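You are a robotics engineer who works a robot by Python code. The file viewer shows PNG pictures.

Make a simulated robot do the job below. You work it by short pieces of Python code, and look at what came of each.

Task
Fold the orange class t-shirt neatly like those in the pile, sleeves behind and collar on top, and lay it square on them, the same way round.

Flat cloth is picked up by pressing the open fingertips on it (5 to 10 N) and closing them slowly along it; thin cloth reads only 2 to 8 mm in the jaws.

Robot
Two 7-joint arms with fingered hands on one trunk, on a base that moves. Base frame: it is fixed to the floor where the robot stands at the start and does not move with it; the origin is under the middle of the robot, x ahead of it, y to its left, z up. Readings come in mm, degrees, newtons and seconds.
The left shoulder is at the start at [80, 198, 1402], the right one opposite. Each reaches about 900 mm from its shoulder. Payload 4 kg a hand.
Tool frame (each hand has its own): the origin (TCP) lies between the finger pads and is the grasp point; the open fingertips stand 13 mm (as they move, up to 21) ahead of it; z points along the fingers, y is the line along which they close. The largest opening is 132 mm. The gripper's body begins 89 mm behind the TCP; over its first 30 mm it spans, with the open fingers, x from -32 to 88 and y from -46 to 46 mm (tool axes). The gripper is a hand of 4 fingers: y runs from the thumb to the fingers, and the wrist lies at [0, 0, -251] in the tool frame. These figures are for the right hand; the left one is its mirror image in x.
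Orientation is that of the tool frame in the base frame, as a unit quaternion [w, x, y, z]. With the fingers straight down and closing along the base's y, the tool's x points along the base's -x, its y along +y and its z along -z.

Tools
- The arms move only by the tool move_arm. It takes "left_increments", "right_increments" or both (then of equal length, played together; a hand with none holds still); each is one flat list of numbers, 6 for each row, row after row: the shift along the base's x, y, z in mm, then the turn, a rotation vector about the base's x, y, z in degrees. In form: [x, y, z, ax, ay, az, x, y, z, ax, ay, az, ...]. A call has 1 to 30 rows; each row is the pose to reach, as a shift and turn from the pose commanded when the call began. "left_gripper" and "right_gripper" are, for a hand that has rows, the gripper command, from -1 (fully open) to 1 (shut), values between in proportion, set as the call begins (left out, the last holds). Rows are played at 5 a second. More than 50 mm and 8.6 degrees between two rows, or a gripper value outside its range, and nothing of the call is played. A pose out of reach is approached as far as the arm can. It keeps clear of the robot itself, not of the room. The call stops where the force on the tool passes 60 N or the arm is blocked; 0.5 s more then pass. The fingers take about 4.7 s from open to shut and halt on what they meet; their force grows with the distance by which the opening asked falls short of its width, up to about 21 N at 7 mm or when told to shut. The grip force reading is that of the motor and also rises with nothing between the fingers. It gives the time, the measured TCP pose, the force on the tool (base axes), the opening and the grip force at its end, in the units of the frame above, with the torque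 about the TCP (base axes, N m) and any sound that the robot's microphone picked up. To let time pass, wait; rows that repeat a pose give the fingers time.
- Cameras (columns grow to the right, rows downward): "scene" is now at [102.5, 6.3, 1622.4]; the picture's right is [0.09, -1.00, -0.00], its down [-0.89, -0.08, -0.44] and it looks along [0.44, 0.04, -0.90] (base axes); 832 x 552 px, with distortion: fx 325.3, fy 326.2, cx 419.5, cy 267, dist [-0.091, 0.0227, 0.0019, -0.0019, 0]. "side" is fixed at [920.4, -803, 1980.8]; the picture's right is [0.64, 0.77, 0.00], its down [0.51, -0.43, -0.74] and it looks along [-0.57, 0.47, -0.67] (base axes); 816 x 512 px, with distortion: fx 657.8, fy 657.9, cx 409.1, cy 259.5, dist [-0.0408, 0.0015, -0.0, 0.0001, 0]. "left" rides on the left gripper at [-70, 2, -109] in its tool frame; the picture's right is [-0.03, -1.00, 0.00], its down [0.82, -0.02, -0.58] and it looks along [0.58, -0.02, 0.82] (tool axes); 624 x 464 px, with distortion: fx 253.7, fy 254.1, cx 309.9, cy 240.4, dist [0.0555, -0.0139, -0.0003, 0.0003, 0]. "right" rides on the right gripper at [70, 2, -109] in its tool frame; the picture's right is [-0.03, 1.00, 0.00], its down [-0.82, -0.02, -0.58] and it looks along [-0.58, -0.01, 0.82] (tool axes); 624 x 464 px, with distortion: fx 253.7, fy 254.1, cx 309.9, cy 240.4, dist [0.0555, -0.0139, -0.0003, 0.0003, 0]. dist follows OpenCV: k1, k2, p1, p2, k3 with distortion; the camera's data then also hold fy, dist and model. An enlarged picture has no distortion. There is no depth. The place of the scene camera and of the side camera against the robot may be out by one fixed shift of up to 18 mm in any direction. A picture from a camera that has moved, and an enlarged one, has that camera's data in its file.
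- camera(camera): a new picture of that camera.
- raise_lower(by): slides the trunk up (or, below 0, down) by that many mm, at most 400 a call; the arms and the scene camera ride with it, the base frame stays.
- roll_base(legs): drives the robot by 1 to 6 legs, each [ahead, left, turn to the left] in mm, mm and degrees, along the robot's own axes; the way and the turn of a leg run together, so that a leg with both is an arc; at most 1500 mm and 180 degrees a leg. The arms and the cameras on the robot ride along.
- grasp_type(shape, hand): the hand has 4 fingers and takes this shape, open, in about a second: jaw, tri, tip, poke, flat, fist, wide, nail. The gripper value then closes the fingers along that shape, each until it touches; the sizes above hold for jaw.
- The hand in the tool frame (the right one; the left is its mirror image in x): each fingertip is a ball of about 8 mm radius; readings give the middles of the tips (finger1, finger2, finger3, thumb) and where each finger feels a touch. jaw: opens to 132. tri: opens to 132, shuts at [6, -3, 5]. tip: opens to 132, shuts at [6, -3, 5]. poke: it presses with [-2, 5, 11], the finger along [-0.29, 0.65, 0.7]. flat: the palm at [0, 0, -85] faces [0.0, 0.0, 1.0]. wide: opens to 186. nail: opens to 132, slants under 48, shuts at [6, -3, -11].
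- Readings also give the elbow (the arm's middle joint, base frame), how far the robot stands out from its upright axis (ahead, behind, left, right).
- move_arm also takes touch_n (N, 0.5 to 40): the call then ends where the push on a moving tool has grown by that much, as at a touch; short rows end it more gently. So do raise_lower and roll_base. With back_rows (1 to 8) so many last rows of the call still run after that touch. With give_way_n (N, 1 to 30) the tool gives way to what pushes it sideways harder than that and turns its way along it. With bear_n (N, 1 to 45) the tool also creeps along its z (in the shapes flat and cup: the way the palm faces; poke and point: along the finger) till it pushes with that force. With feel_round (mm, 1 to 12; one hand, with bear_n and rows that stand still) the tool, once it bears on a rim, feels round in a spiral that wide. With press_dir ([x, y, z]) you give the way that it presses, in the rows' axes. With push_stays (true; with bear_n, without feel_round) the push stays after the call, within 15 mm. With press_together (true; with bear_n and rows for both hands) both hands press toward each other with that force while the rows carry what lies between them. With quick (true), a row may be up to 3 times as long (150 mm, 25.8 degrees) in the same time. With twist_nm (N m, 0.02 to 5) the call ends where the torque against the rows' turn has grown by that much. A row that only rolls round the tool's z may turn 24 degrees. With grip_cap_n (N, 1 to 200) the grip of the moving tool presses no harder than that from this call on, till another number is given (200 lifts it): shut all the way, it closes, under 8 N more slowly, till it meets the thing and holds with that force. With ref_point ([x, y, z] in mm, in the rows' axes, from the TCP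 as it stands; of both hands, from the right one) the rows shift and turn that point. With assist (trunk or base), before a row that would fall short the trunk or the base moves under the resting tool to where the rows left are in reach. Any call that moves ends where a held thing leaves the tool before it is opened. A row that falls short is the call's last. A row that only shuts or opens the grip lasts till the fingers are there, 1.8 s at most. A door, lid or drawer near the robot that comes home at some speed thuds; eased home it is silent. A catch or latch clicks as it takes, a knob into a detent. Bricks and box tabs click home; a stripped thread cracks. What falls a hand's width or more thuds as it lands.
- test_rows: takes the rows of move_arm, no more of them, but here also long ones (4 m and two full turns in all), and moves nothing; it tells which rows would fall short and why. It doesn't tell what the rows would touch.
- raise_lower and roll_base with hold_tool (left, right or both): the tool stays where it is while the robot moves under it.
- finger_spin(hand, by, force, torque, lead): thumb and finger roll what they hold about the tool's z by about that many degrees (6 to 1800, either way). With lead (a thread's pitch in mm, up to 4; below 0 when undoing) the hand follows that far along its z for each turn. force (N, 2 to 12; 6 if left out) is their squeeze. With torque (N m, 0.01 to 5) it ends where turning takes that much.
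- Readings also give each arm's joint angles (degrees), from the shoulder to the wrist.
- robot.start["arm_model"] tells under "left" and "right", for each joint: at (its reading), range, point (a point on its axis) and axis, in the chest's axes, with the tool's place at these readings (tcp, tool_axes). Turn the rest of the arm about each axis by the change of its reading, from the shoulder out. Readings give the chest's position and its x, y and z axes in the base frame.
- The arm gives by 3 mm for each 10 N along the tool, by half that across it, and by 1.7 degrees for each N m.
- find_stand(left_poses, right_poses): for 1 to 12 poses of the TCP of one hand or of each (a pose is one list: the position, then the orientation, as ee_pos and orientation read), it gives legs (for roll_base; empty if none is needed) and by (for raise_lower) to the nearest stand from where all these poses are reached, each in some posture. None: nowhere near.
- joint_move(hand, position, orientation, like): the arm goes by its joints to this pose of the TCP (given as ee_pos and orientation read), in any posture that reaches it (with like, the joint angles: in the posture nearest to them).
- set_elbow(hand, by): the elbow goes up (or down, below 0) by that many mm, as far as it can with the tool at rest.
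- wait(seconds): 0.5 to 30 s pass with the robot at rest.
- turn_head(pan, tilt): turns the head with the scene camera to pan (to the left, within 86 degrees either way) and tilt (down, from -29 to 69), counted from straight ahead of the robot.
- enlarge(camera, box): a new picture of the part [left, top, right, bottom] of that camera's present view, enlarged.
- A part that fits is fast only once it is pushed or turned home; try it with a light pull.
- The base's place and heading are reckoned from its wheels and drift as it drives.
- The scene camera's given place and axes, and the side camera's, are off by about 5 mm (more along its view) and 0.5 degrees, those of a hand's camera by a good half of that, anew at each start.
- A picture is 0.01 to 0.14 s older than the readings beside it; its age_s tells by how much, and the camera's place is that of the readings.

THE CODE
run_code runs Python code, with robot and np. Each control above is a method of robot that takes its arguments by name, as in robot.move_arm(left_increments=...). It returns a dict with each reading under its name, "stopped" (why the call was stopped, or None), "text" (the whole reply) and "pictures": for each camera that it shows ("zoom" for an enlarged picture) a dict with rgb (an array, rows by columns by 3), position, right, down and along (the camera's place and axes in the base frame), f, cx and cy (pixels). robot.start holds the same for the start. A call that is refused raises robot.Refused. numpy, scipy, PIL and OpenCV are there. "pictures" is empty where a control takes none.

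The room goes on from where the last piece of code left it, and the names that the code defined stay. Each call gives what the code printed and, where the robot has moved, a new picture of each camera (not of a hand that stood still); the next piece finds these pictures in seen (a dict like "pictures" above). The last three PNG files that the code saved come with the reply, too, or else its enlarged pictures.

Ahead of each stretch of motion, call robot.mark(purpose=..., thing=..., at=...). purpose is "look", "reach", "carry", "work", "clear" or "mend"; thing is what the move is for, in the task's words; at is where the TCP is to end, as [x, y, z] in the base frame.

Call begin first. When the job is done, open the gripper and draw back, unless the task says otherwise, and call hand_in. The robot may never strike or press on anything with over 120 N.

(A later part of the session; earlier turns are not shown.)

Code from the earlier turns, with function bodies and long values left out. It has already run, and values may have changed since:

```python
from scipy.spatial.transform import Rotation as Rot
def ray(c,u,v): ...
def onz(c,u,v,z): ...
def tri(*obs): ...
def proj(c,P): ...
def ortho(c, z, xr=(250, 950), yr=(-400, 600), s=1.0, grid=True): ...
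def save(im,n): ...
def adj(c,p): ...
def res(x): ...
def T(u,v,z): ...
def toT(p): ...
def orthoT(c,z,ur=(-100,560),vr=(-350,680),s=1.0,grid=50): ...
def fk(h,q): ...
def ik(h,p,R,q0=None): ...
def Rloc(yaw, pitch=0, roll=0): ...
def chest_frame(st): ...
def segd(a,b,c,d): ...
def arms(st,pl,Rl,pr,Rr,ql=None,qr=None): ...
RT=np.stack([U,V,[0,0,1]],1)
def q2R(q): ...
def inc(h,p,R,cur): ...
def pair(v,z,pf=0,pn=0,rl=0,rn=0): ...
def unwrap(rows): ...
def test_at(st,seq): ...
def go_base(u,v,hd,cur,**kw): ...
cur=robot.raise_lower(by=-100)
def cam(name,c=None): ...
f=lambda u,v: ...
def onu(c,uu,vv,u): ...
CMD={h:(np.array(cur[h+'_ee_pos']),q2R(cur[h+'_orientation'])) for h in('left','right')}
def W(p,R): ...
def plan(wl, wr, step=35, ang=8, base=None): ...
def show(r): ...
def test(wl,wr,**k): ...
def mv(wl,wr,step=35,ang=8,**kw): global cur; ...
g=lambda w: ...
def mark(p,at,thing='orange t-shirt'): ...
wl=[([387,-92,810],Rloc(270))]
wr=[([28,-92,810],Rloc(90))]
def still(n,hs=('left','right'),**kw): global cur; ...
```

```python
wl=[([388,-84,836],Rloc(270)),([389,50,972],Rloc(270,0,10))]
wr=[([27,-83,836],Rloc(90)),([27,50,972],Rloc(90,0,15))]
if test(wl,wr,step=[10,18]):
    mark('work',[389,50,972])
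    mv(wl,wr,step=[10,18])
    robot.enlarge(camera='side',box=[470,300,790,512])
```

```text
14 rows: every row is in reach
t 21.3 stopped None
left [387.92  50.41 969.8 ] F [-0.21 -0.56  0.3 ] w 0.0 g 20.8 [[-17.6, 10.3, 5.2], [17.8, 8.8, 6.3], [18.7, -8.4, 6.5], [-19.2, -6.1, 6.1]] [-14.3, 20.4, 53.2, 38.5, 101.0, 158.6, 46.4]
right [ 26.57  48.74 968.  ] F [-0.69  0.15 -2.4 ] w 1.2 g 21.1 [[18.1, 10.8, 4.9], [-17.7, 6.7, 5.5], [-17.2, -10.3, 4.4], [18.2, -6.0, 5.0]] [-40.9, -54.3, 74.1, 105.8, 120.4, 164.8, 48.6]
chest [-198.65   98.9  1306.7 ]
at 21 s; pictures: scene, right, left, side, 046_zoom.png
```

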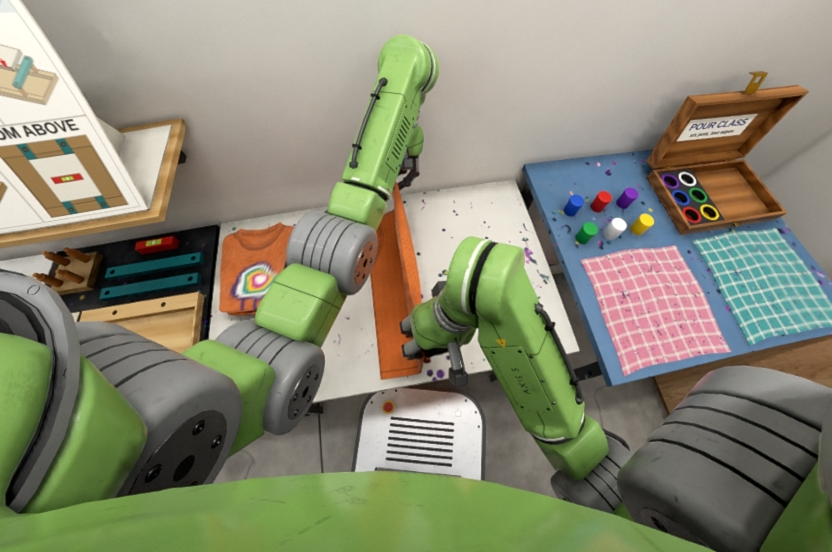

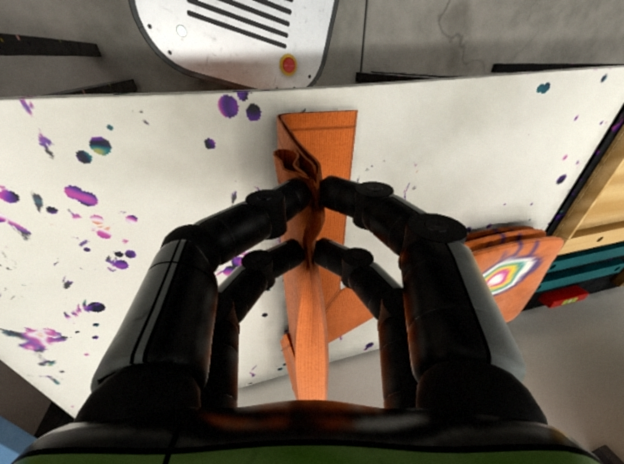

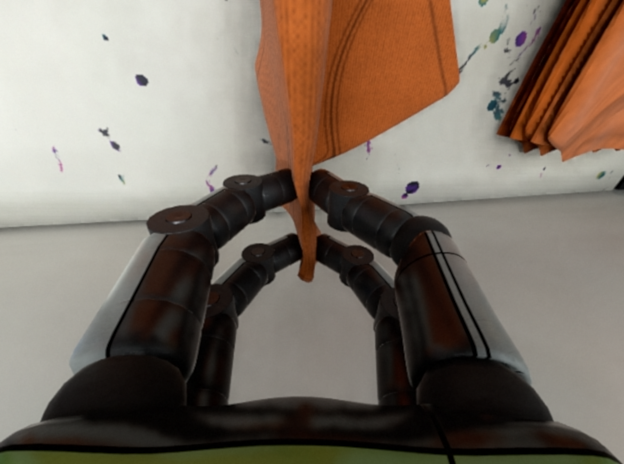

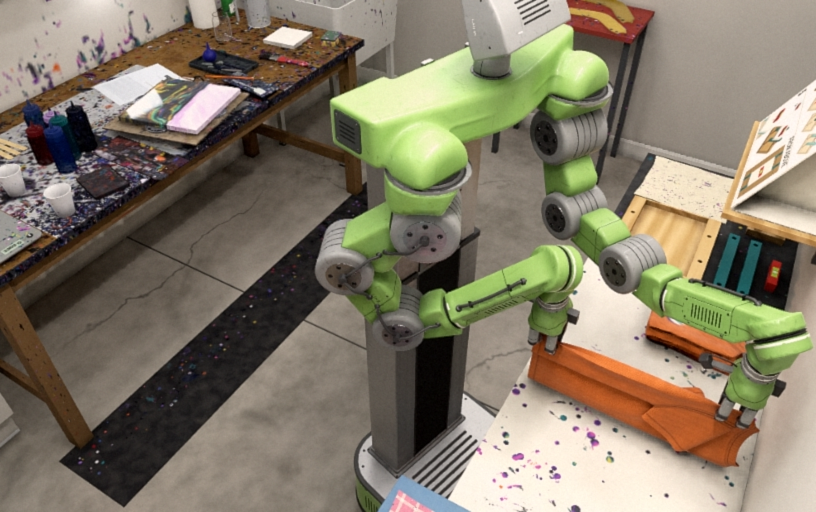

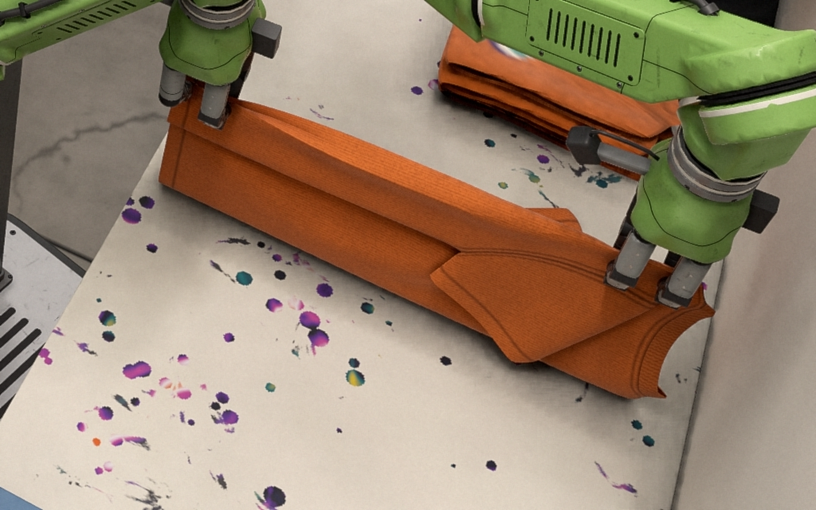

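```python
for rl,pt in[(20,10),(15,10),(12,10),(15,14),(10,6)]:
    wl=[([389,-45,864],Rloc(270,pt*.6,rl)),([389,-98,824],Rloc(270,pt,rl))]
    wr=[([27,-45,864],Rloc(90,0,20)),([27,-98,822],Rloc(90,0,22))]
    print(rl,pt);test(wl,wr,step=[16,12])
```

```text
20 10
15 rows: left hand would fall short: row 14, 15 (row 14: the arm is stretched; short by 12.0 mm and 1.0 degrees; the last pose is in reach with the trunk moved by -50.0 mm; with assist the robot looks for a place from which the rows are in reach)
15 10
15 rows: every row is in reach
12 10
15 rows: every row is in reach
15 14
15 rows: every row is in reach
10 6
15 rows: every row is in reach
at 22 s; pictures: scene, side
```

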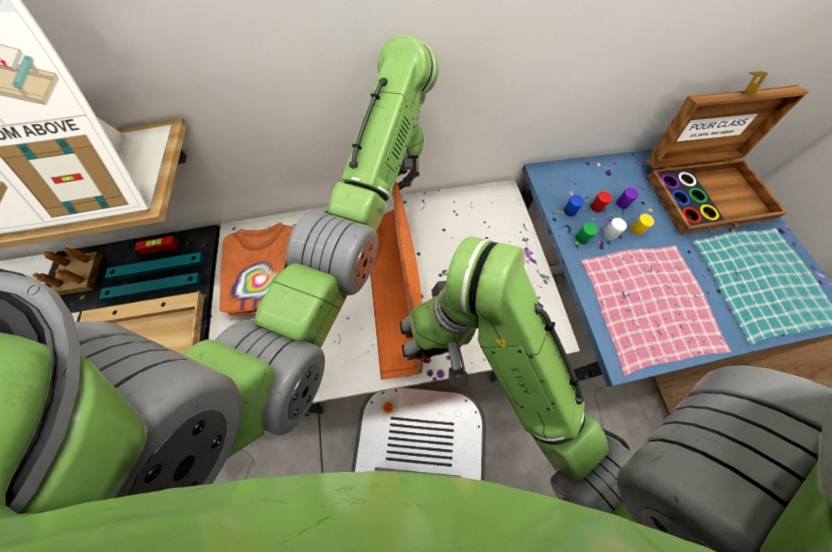

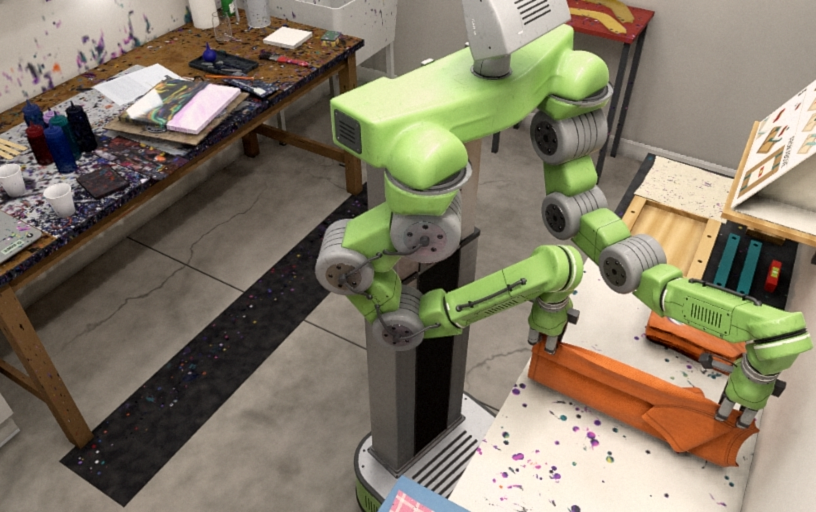

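```python
wl=[([389,-45,864],Rloc(270,5,15)),([389,-98,824],Rloc(270,11,16))]
wr=[([27,-45,864],Rloc(90,0,20)),([27,-98,822],Rloc(90,0,22))]
if test(wl,wr,step=[16,12]):
    mark('work',[389,-98,824])
    mv(wl,wr,step=[16,12])
    robot.enlarge(camera='side',box=[470,300,790,512])
```

```text
15 rows: every row is in reach
t 25.4 stopped None
left [387.94 -98.   821.3 ] F [-0.18  0.39  1.  ] w 0.0 g 20.8 [[-17.6, 10.3, 5.2], [17.8, 8.8, 6.3], [18.2, -9.9, 6.3], [-19.2, -6.1, 6.1]] [-31.3, 59.1, -0.8, 19.2, 130.6, 98.2, 108.9]
right [ 26.19 -98.14 822.  ] F [0.65 0.61 0.5 ] w 1.2 g 21.1 [[18.1, 10.8, 4.9], [-17.7, 6.7, 5.5], [-17.2, -10.3, 4.4], [17.1, -5.6, 4.0]] [5.9, -49.5, 50.0, 101.5, 147.4, 140.1, 20.2]
chest [-198.85   98.34 1304.2 ]
at 25 s; pictures: scene, right, left, side, 056_zoom.png
```

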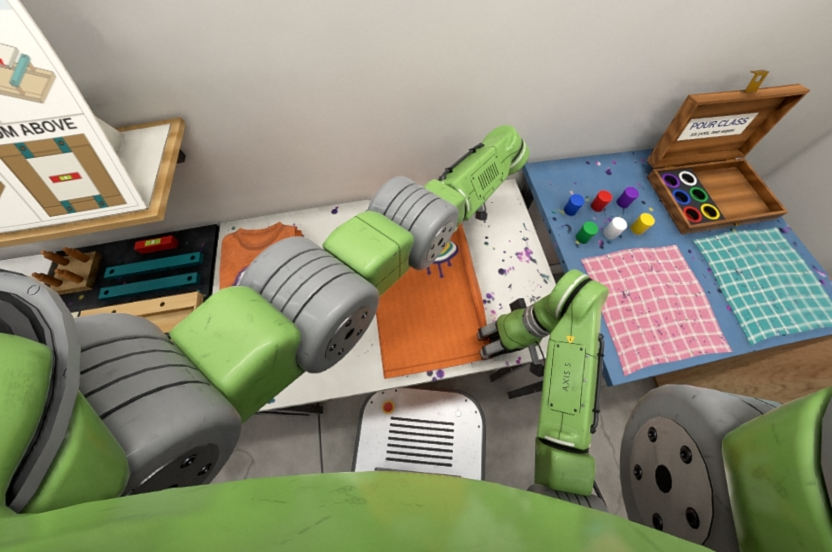

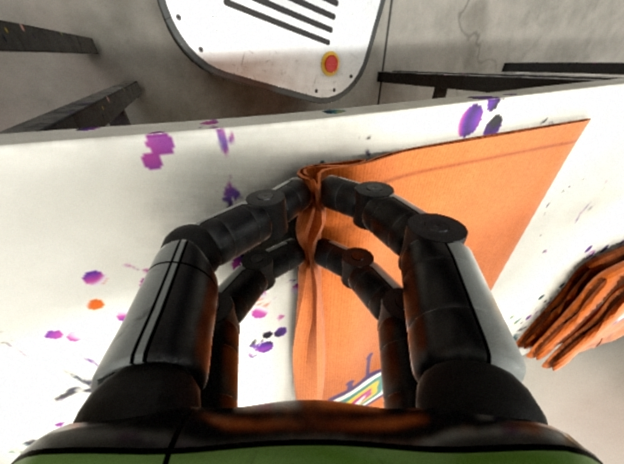

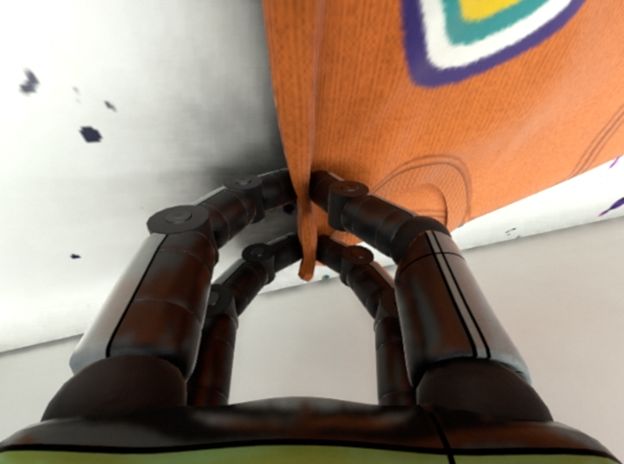

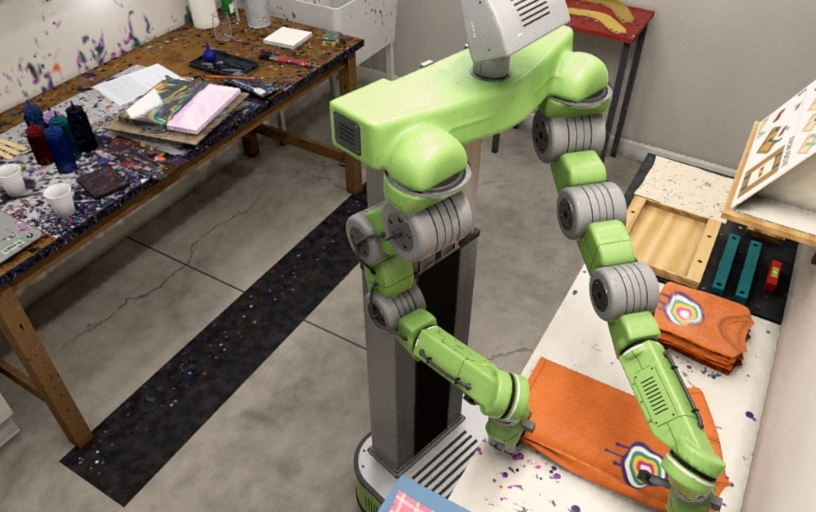

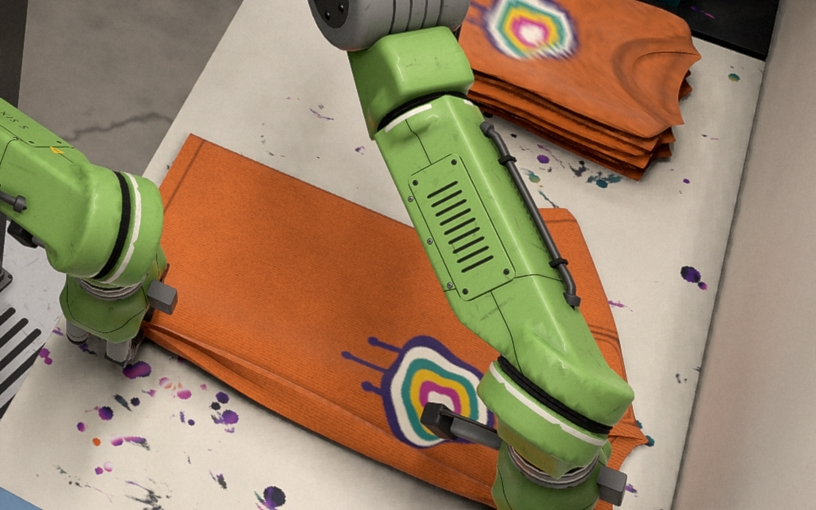

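```python
mark('clear',[387,-20,900])
wl=[([388,-100,831],Rloc(270,10,14))];wr=[([27,-103,831],Rloc(90,0,20))]
mv(wl,wr,step=1.2,left_gripper=g(50),right_gripper=g(50))
wl=[([387,-100,865],Rloc(270,8,8)),([387,-30,890],Rloc(270,0,0))]
wr=[([27,-103,865],Rloc(90,0,12)),([28,-30,890],Rloc(90,0,3))]
if test(wl,wr,step=[18,30]): mv(wl,wr,step=[18,30])
Zs=robot.enlarge(camera='side',box=[470,300,790,512])['pictures']['zoom']
```

```text
t 27.6 stopped None
left [387.78 -99.86 828.2 ] F [-1.51  0.24 -0.7 ] w 51.1 g 0.1 [[-17.5, 32.9, 5.6], [17.4, 34.0, 4.6], [17.6, -33.2, 5.2], [-19.0, -33.1, 5.5]] [-30.6, 54.4, 3.5, 24.2, 130.7, 102.9, 104.5]
right [  26.68 -102.9   830.9 ] F [-1.39 -0.02 -1.3 ] w 51.1 g 0.0 [[18.1, 32.9, 4.8], [-18.5, 32.8, 5.0], [-17.5, -33.5, 3.8], [19.0, -34.0, 5.0]] [5.1, -50.7, 52.0, 102.4, 144.5, 141.8, 19.6]
chest [-198.85   98.34 1303.7 ] 
5 rows: every row is in reach
t 29.1 stopped None
left [386.55 -28.99 887.7 ] F [ 2.17 -1.33 -0.2 ] w 51.1 g 0.2 [[-17.5, 32.9, 5.6], [18.1, 32.4, 5.7], [17.6, -33.2, 5.2], [-19.0, -33.1, 5.5]] [-17.7, 29.5, 25.2, 51.0, 130.4, 133.7, 73.5]
right [ 27.34 -29.2  890.7 ] F [-0.25  0.2  -0.1 ] w 50.7 g 0.0 [[18.1, 32.9, 4.8], [-18.5, 32.8, 5.0], [-17.5, -33.5, 3.8], [19.0, -34.0, 5.0]] [-35.1, -53.2, 60.5, 108.2, 119.1, 152.0, 47.2]
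chest [-198.66   98.58 1306.2 ]
at 29 s; pictures: scene, right, left, side, 061_zoom.png
```

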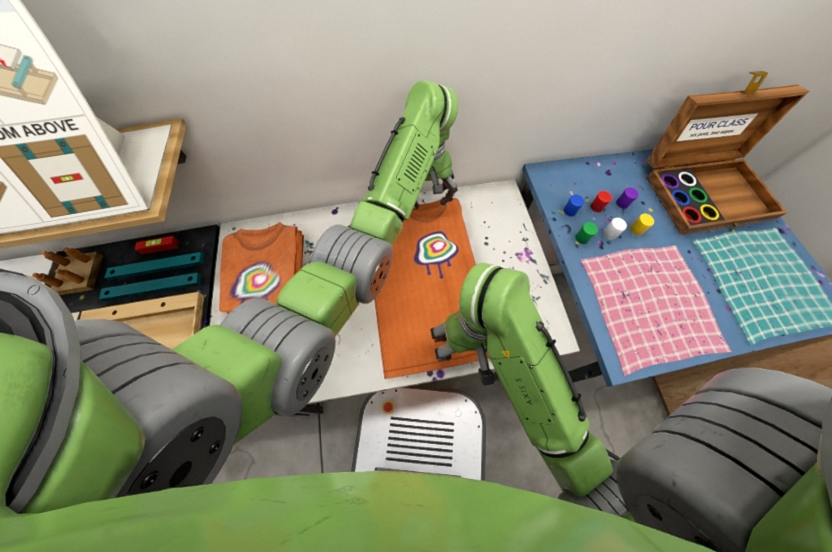

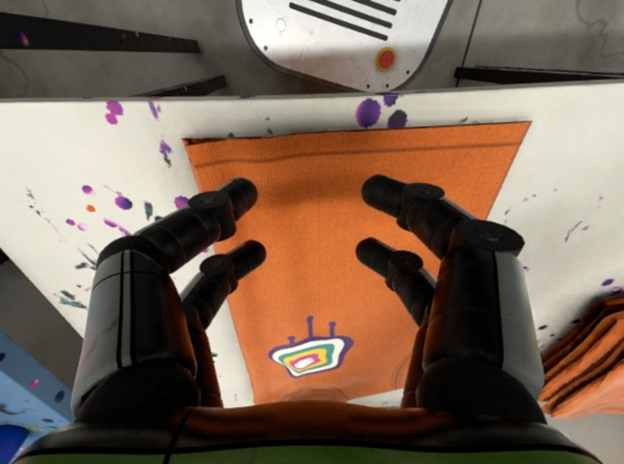

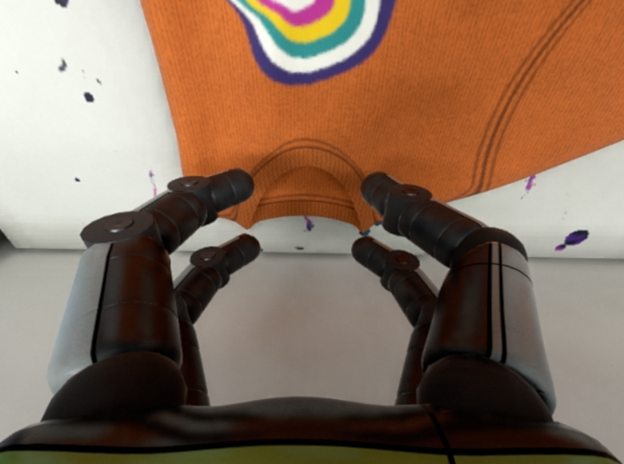

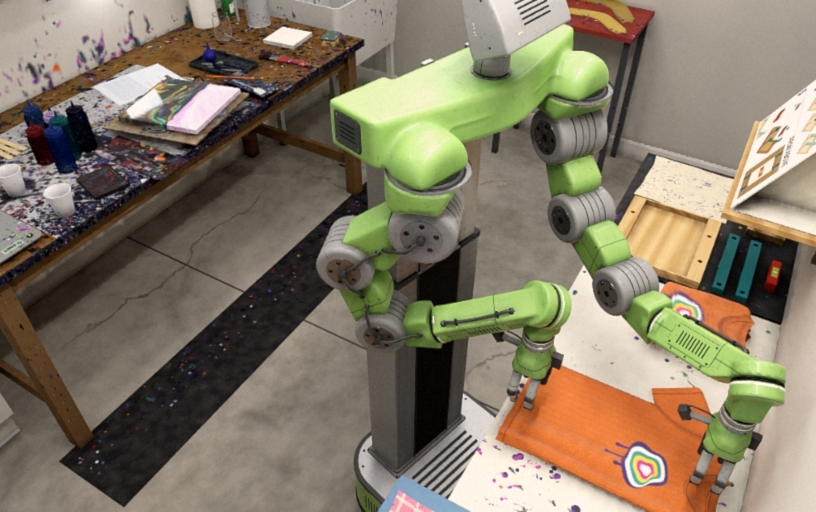

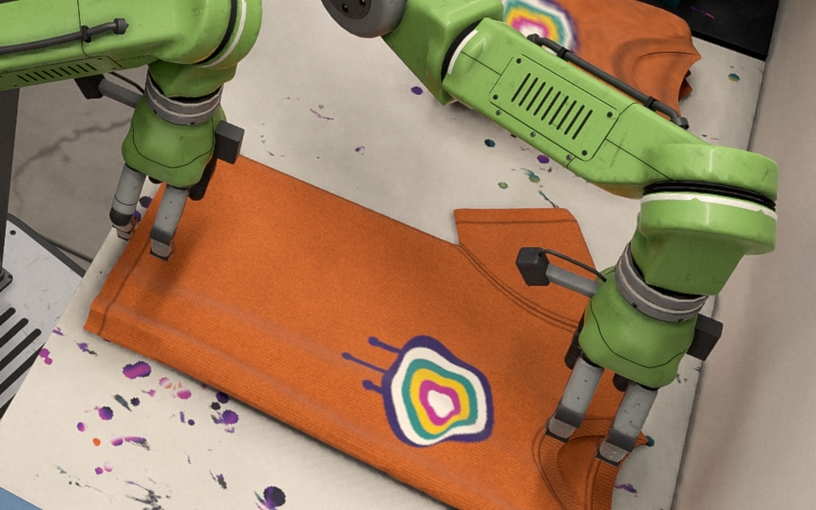

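```python
kw=dict(ur=(-50,490),vr=(-180,280),s=1.4)
z=robot.enlarge(camera='scene',box=[300,170,560,400])['pictures']['zoom']
save(np.hstack([orthoT(cam('scene',z),803,**kw),orthoT(cam('side',Zs),803,**kw)]),'a.png')
save(np.hstack([orthoT(cam('right'),803,**kw),orthoT(cam('left'),803,**kw)]),'b.png')
r=robot.enlarge(camera='right',box=[160,90,400,220]);save(r['pictures']['zoom']['rgb'],'c.png')
```

```text
at 29 s; pictures: a.png, b.png, c.png
```

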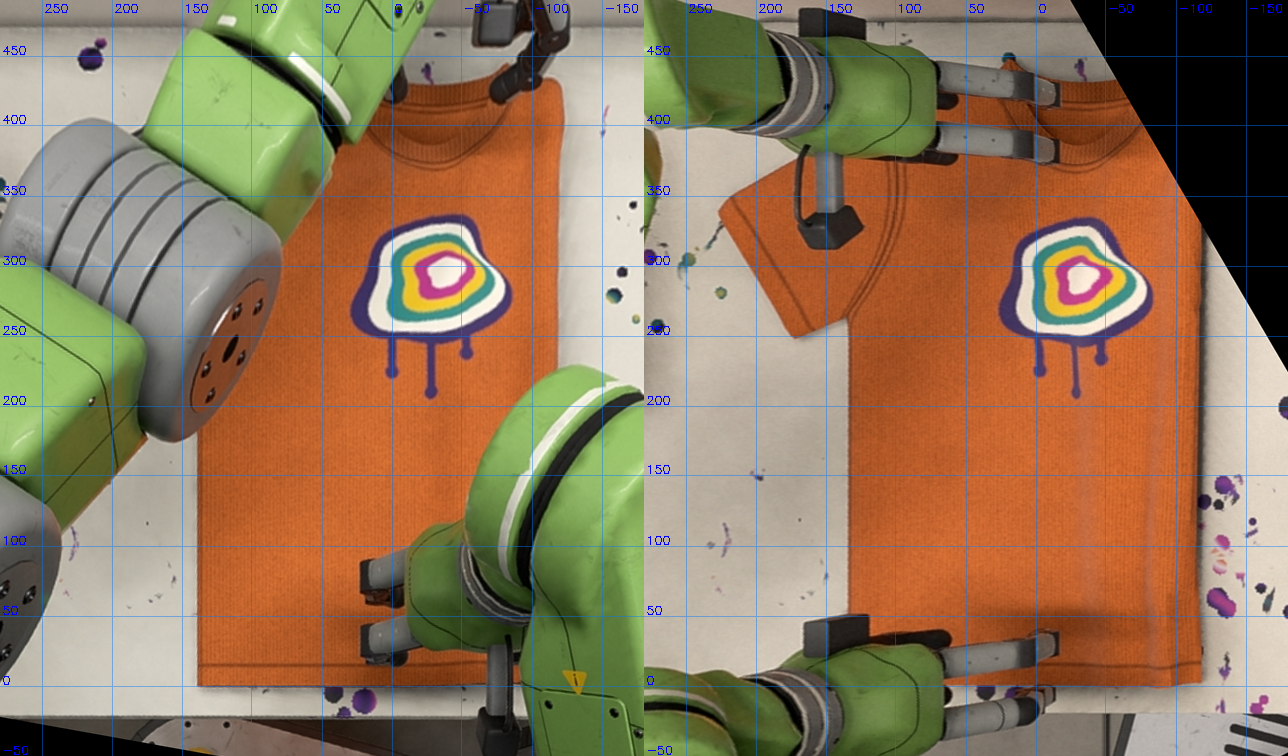

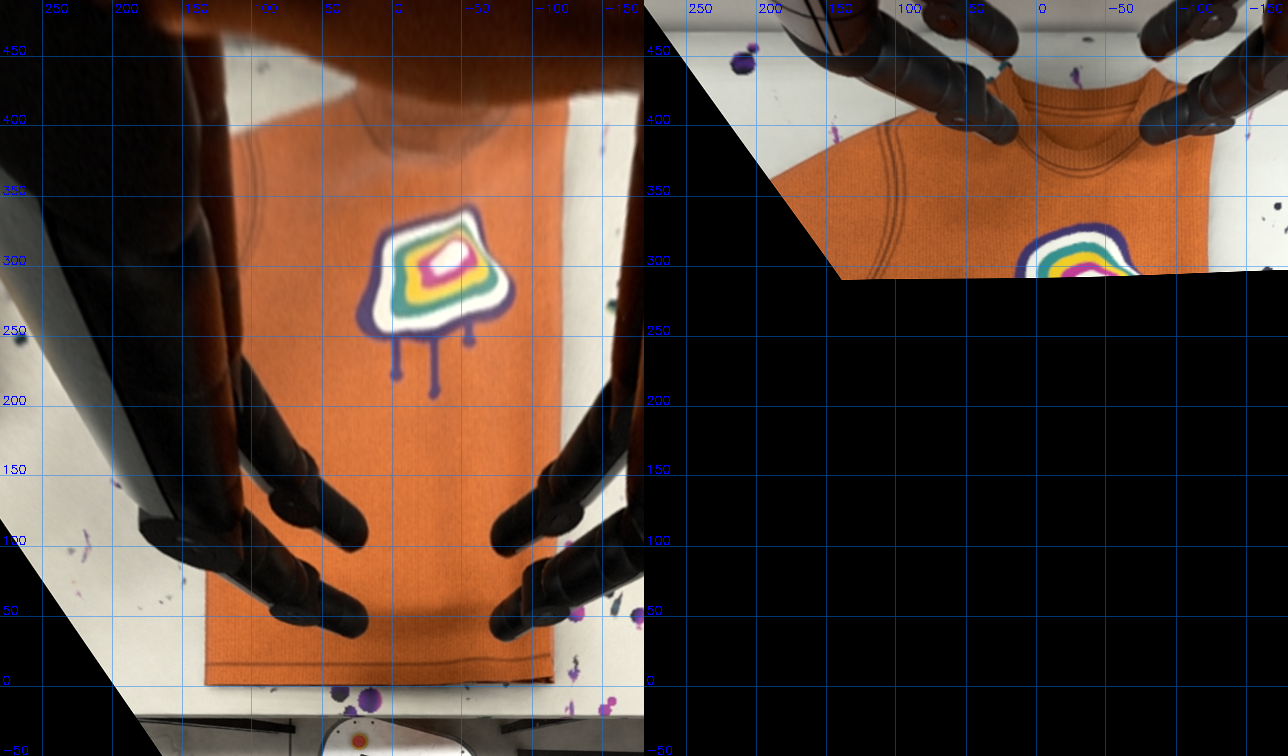

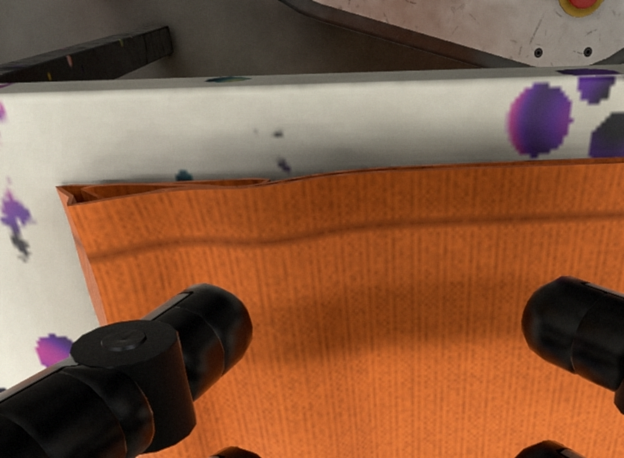

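```python
wl=[([386,45,855],Rloc(270)),([386,61,820],Rloc(270))];wr=[([28,45,855],Rloc(90)),([28,62,820],Rloc(90))]
wl2=[([387,52,836],Rloc(270)),([388,-85,964],Rloc(270,3,0)),([388,-55,950],Rloc(270,0,-3)),([388,15,866],Rloc(270,0,-15)),([388,66,823],Rloc(270,0,-20))]
wr2=[([27,53,836],Rloc(90)),([27,-85,964],Rloc(90,5,3)),([27,-55,950],Rloc(90,3,0)),([27,15,866],Rloc(90,0,-10)),([27,66,823],Rloc(90,0,-17))]
ok=test(wl+wl2,wr+wr2,step=30)
if ok:
    mark('reach',[386,61,815])
    mv(wl,wr,step=[30,14])
    still(6,bear_n=7)
```

```text
22 rows: every row is in reach
t 31.4 stopped None
left [385.38  61.47 816.9 ] F [-0.3   0.64  1.1 ] w 50.7 g 0.1 [[-17.5, 32.9, 5.6], [18.1, 32.4, 5.7], [17.6, -33.2, 5.2], [-19.0, -33.1, 5.5]] [-9.2, 18.6, 23.6, 58.6, 135.6, 125.6, 70.2]
right [ 27.49  63.42 820.3 ] F [-1.22 -0.72 -0.6 ] w 50.7 g 0.0 [[18.1, 32.9, 4.8], [-18.5, 32.8, 5.0], [-17.5, -33.5, 3.8], [19.0, -34.0, 5.0]] [-56.6, -32.1, 39.7, 102.4, 124.3, 141.9, 75.6]
chest [-198.56   99.72 1306.2 ] 
t 33.1 stopped None
left [385.5   61.21 815.2 ] F [-0.59  0.43  7.  ] w 50.3 g 0.1 [[-17.5, 32.9, 5.6], [18.1, 32.4, 5.7], [17.6, -33.2, 5.2], [-19.0, -33.1, 5.5]] [-9.0, 18.9, 23.1, 58.5, 136.4, 124.7, 70.6]
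right [ 27.41  63.78 816.  ] F [-1.52  1.09  8.1 ] w 49.1 g 0.0 [[18.1, 32.9, 4.8], [-17.7, 33.4, 5.7], [-17.5, -33.5, 3.8], [17.9, -33.2, 5.6]] [-56.4, -31.5, 38.3, 102.5, 125.6, 140.4, 76.6]
chest [-200.17   99.67 1306.3 ]
at 33 s; pictures: scene, right, left, side
```

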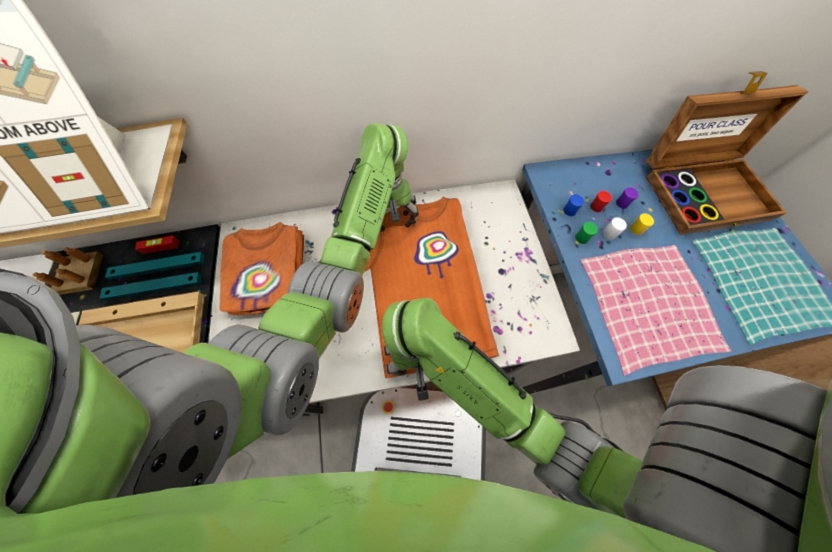

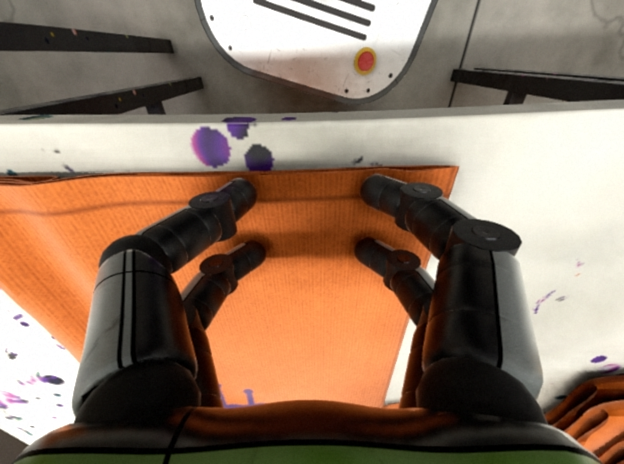

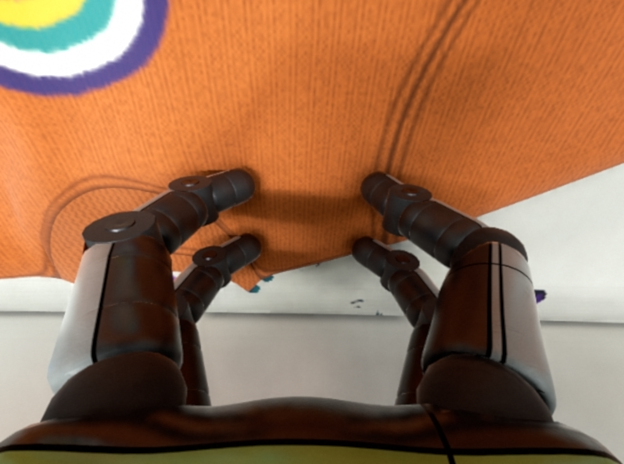

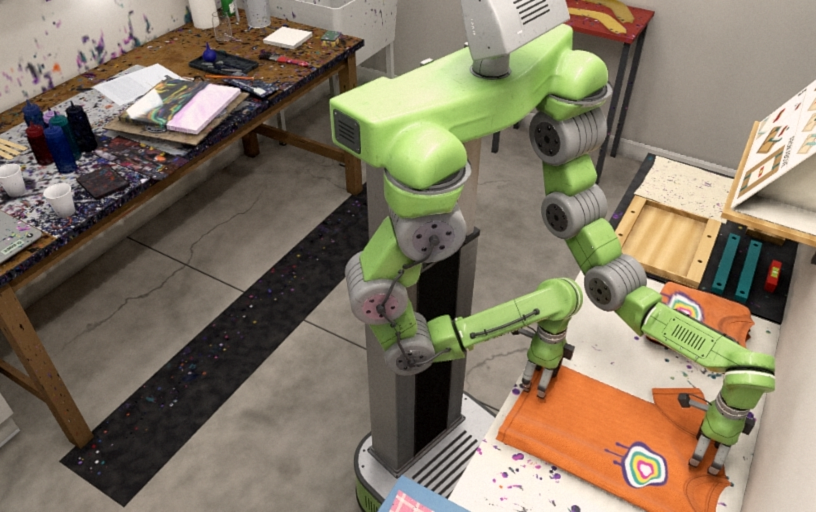

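```python
mark('work',[386,61,815])
still(11,bear_n=7,left_gripper=1,right_gripper=1)
kw=dict(ur=(-50,490),vr=(-180,280),s=1.4)
z=robot.enlarge(camera='scene',box=[300,170,560,400])['pictures']['zoom']
Zs=robot.enlarge(camera='side',box=[470,300,790,512])['pictures']['zoom']
save(np.hstack([orthoT(cam('scene',z),803,**kw),orthoT(cam('side',Zs),803,**kw)]),'a.png')
```

```text
t 37.9 stopped None
left [385.34  61.06 815.8 ] F [1.93 0.04 6.6 ] w 0.0 g 20.3 [[-17.5, 11.7, 5.6], [17.8, 9.8, 6.2], [18.3, -8.2, 5.2], [-18.7, -5.0, 5.0]] [-9.2, 18.8, 23.2, 58.5, 136.0, 125.1, 70.6]
right [ 27.55  63.3  815.9 ] F [0.52 2.58 7.4 ] w 0.0 g 21.2 [[17.7, 8.5, 5.8], [-17.8, 7.8, 4.6], [-18.0, -9.7, 5.4], [18.1, -7.3, 4.6]] [-56.3, -31.6, 38.4, 102.4, 125.5, 140.6, 76.4]
chest [-199.6    99.78 1306.3 ]
at 38 s; pictures: scene, right, left, side, a.png
```

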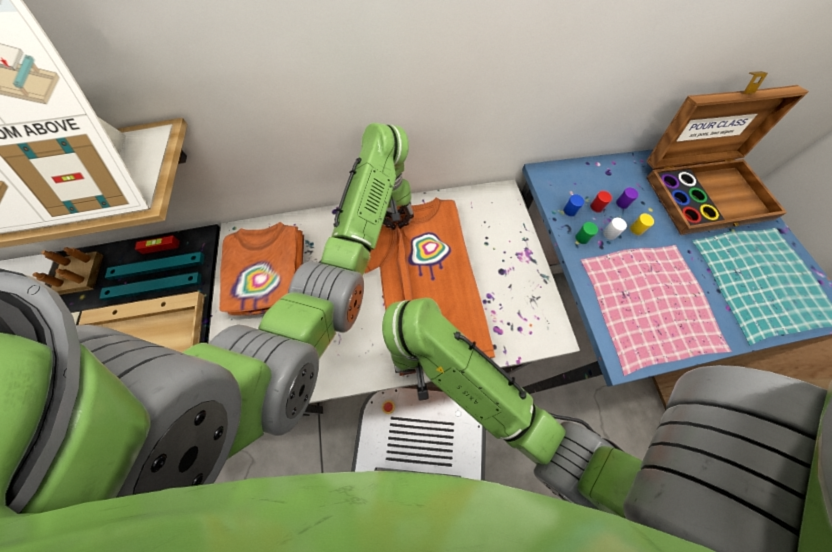

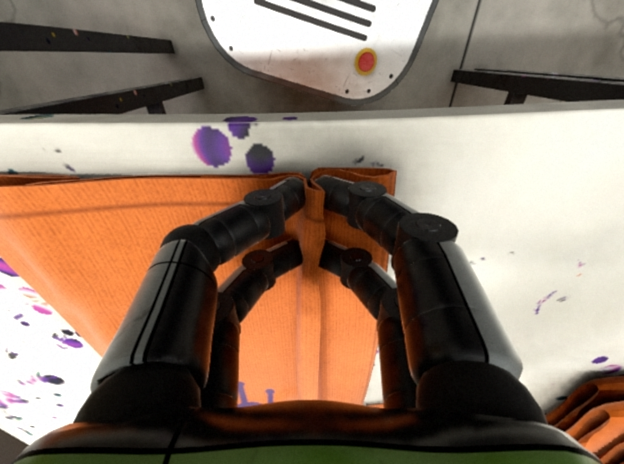

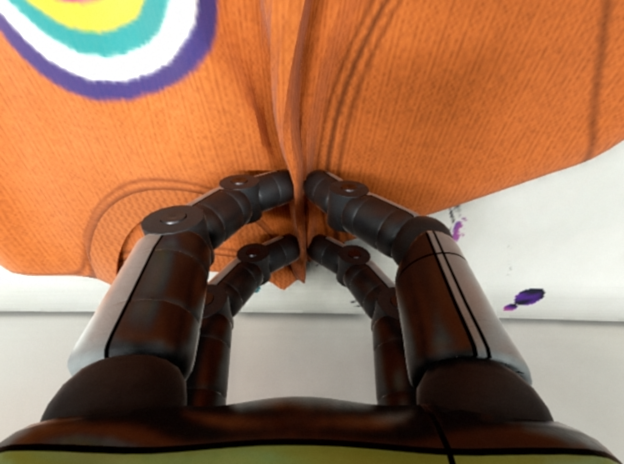

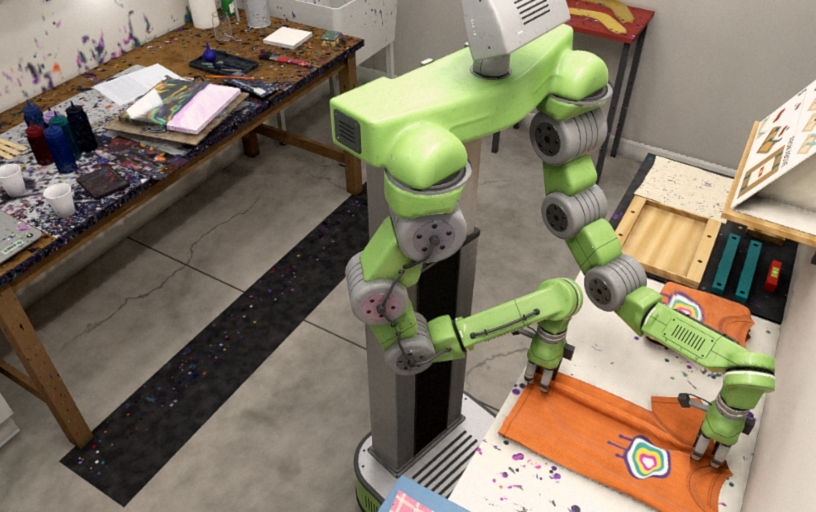

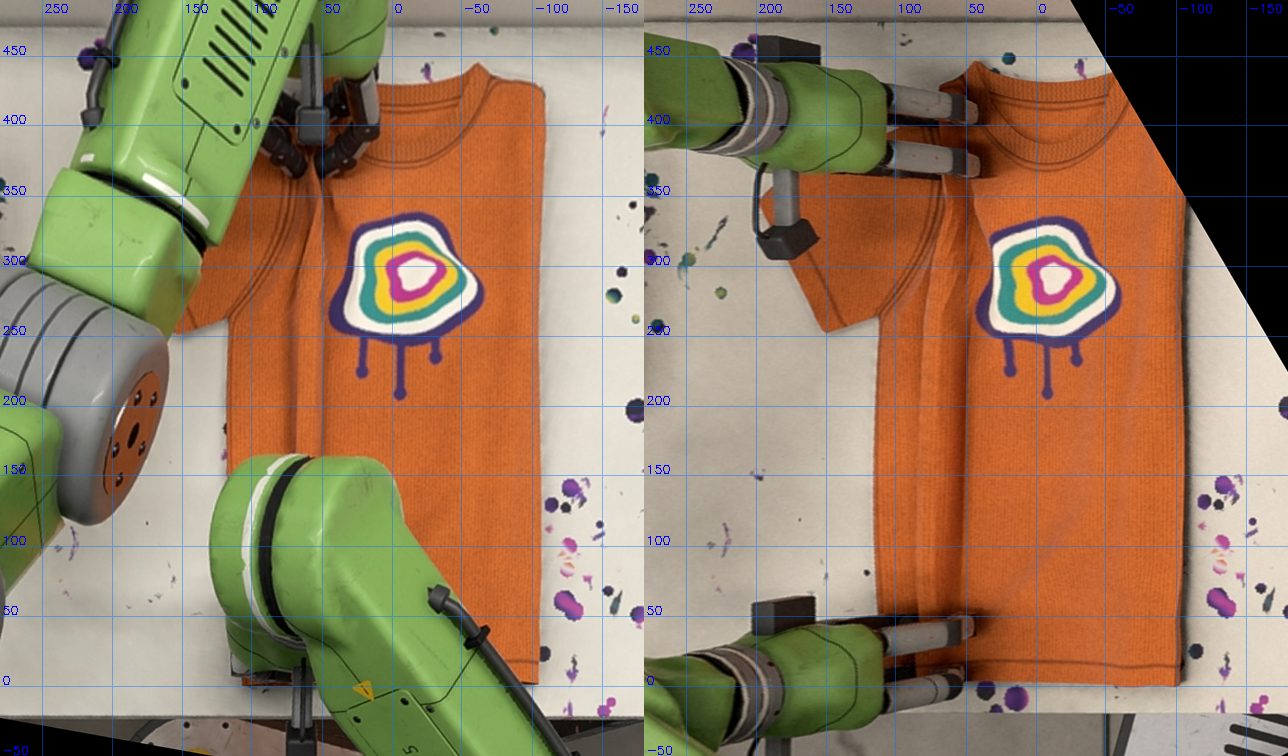

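```python
wl=[([386.5,50,834],Rloc(270)),([388,-95,972],Rloc(270,3,0))]
wr=[([26.5,52,834],Rloc(90)),([26.5,-95,970],Rloc(90,5,3))]
if test(wl,wr,step=[10,18]):
    mark('work',[388,-95,972])
    mv(wl,wr,step=[10,18])
    robot.enlarge(camera='scene',box=[320,130,580,400])
```

```text
15 rows: every row is in reach
t 42.1 stopped None
left [387.83 -94.23 969.2 ] F [0.46 0.68 0.1 ] w 0.0 g 20.6 [[-17.5, 11.7, 5.6], [17.8, 9.8, 6.2], [18.3, -8.2, 5.2], [-18.7, -5.0, 5.0]] [-23.8, 40.0, 26.4, 45.1, 123.7, 140.4, 74.2]
right [ 27.38 -95.49 965.3 ] F [-0.67  1.95 -0.7 ] w 0.0 g 20.9 [[18.1, 7.8, 6.1], [-17.8, 7.8, 4.6], [-18.0, -9.7, 5.4], [18.5, -6.7, 4.3]] [-17.0, -67.4, 75.2, 115.1, 110.6, 162.0, 20.8]
chest [-198.82   98.43 1306.2 ]
at 42 s; pictures: scene, right, left, side, 075_zoom.png
```

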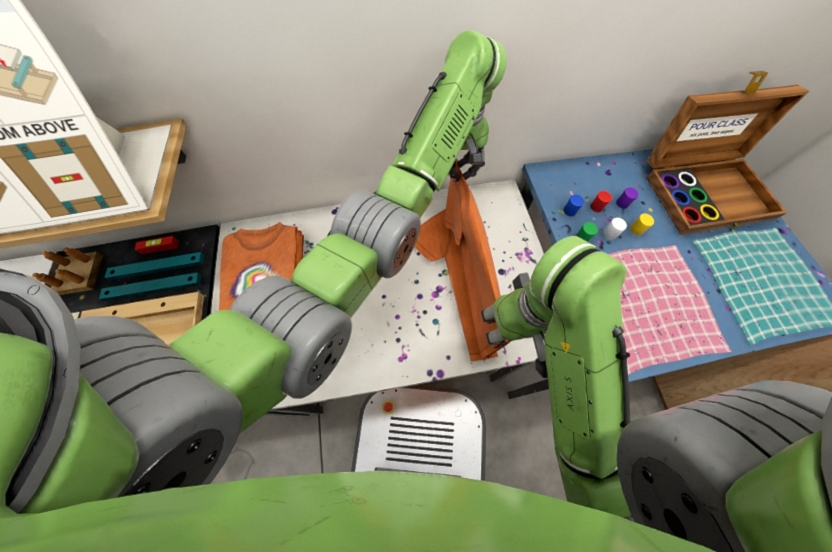

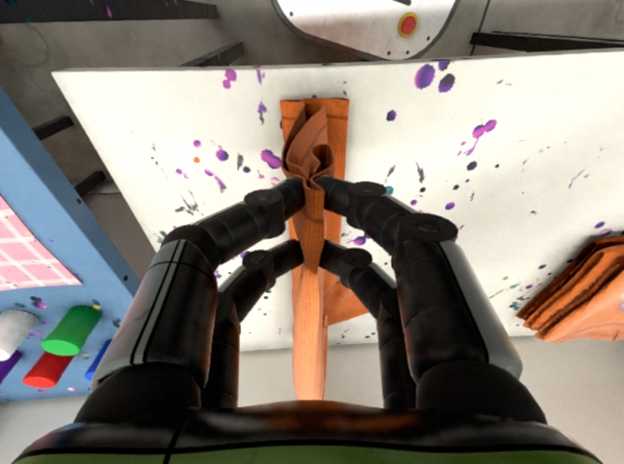

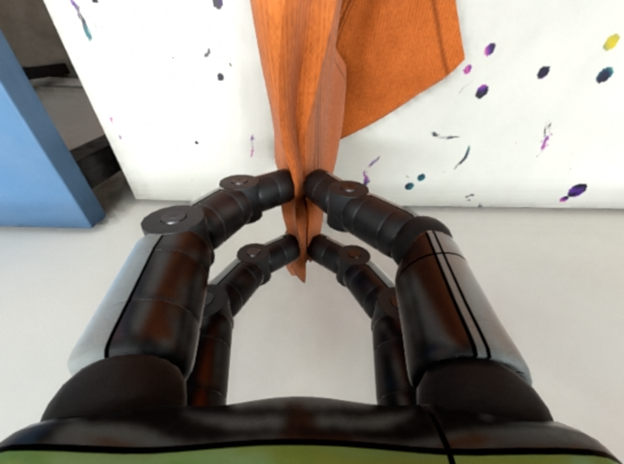

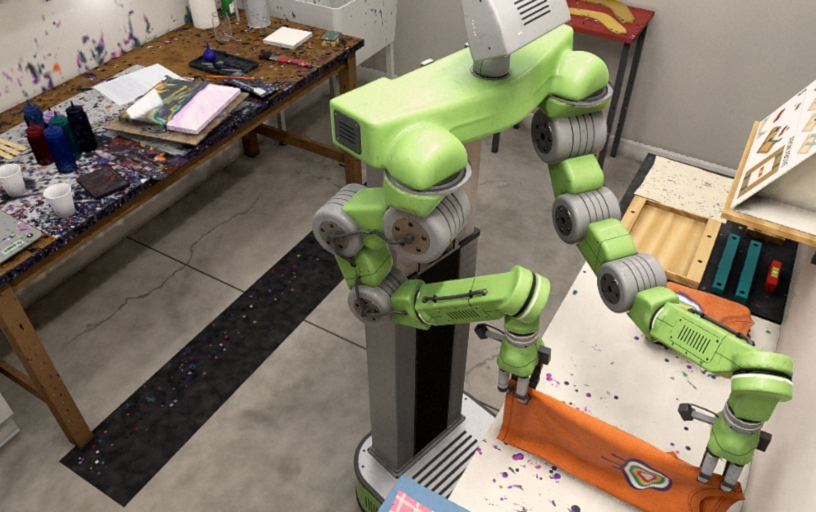

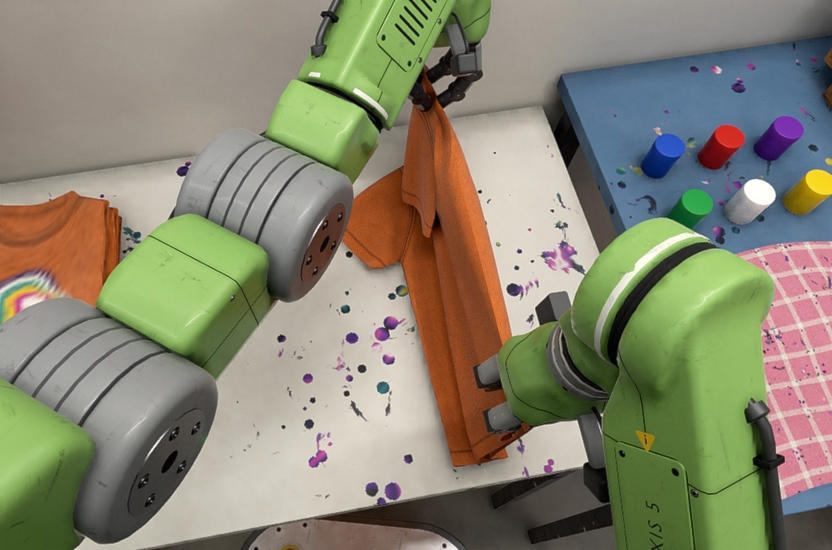

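```python
wl=[([388,-65,954],Rloc(270,0,-4)),([388,10,866],Rloc(270,0,-16)),([388,62,824],Rloc(270,0,-22))]
wr=[([26.5,-65,952],Rloc(90,2,0)),([26.5,11,865],Rloc(90,0,-12)),([26.5,63,823],Rloc(90,0,-19))]
if test(wl,wr,step=[14,16,12]):
    mark('work',[388,62,824])
    mv(wl,wr,step=[14,16,12])
    robot.enlarge(camera='side',box=[470,300,790,512])
```

```text
17 rows: every row is in reach
t 48.2 stopped None
left [388.31  63.05 820.8 ] F [-0.49  0.39  2.7 ] w 0.0 g 21.1 [[-17.5, 11.7, 5.6], [17.8, 9.8, 6.2], [17.7, -6.8, 6.8], [-18.7, -5.0, 4.3]] [1.6, 26.2, -5.4, 83.9, 159.2, 122.3, 65.9]
right [ 25.45  62.79 824.9 ] F [ 0.07 -0.67 -0.9 ] w 0.0 g 21.0 [[18.1, 7.8, 6.1], [-17.5, 6.5, 5.2], [-18.0, -9.7, 5.4], [18.4, -8.5, 4.9]] [-67.4, -36.7, 68.5, 67.6, 104.3, 151.4, 75.4]
chest [-198.39  100.19 1307.4 ]
at 48 s; pictures: scene, right, left, side, 079_zoom.png
```

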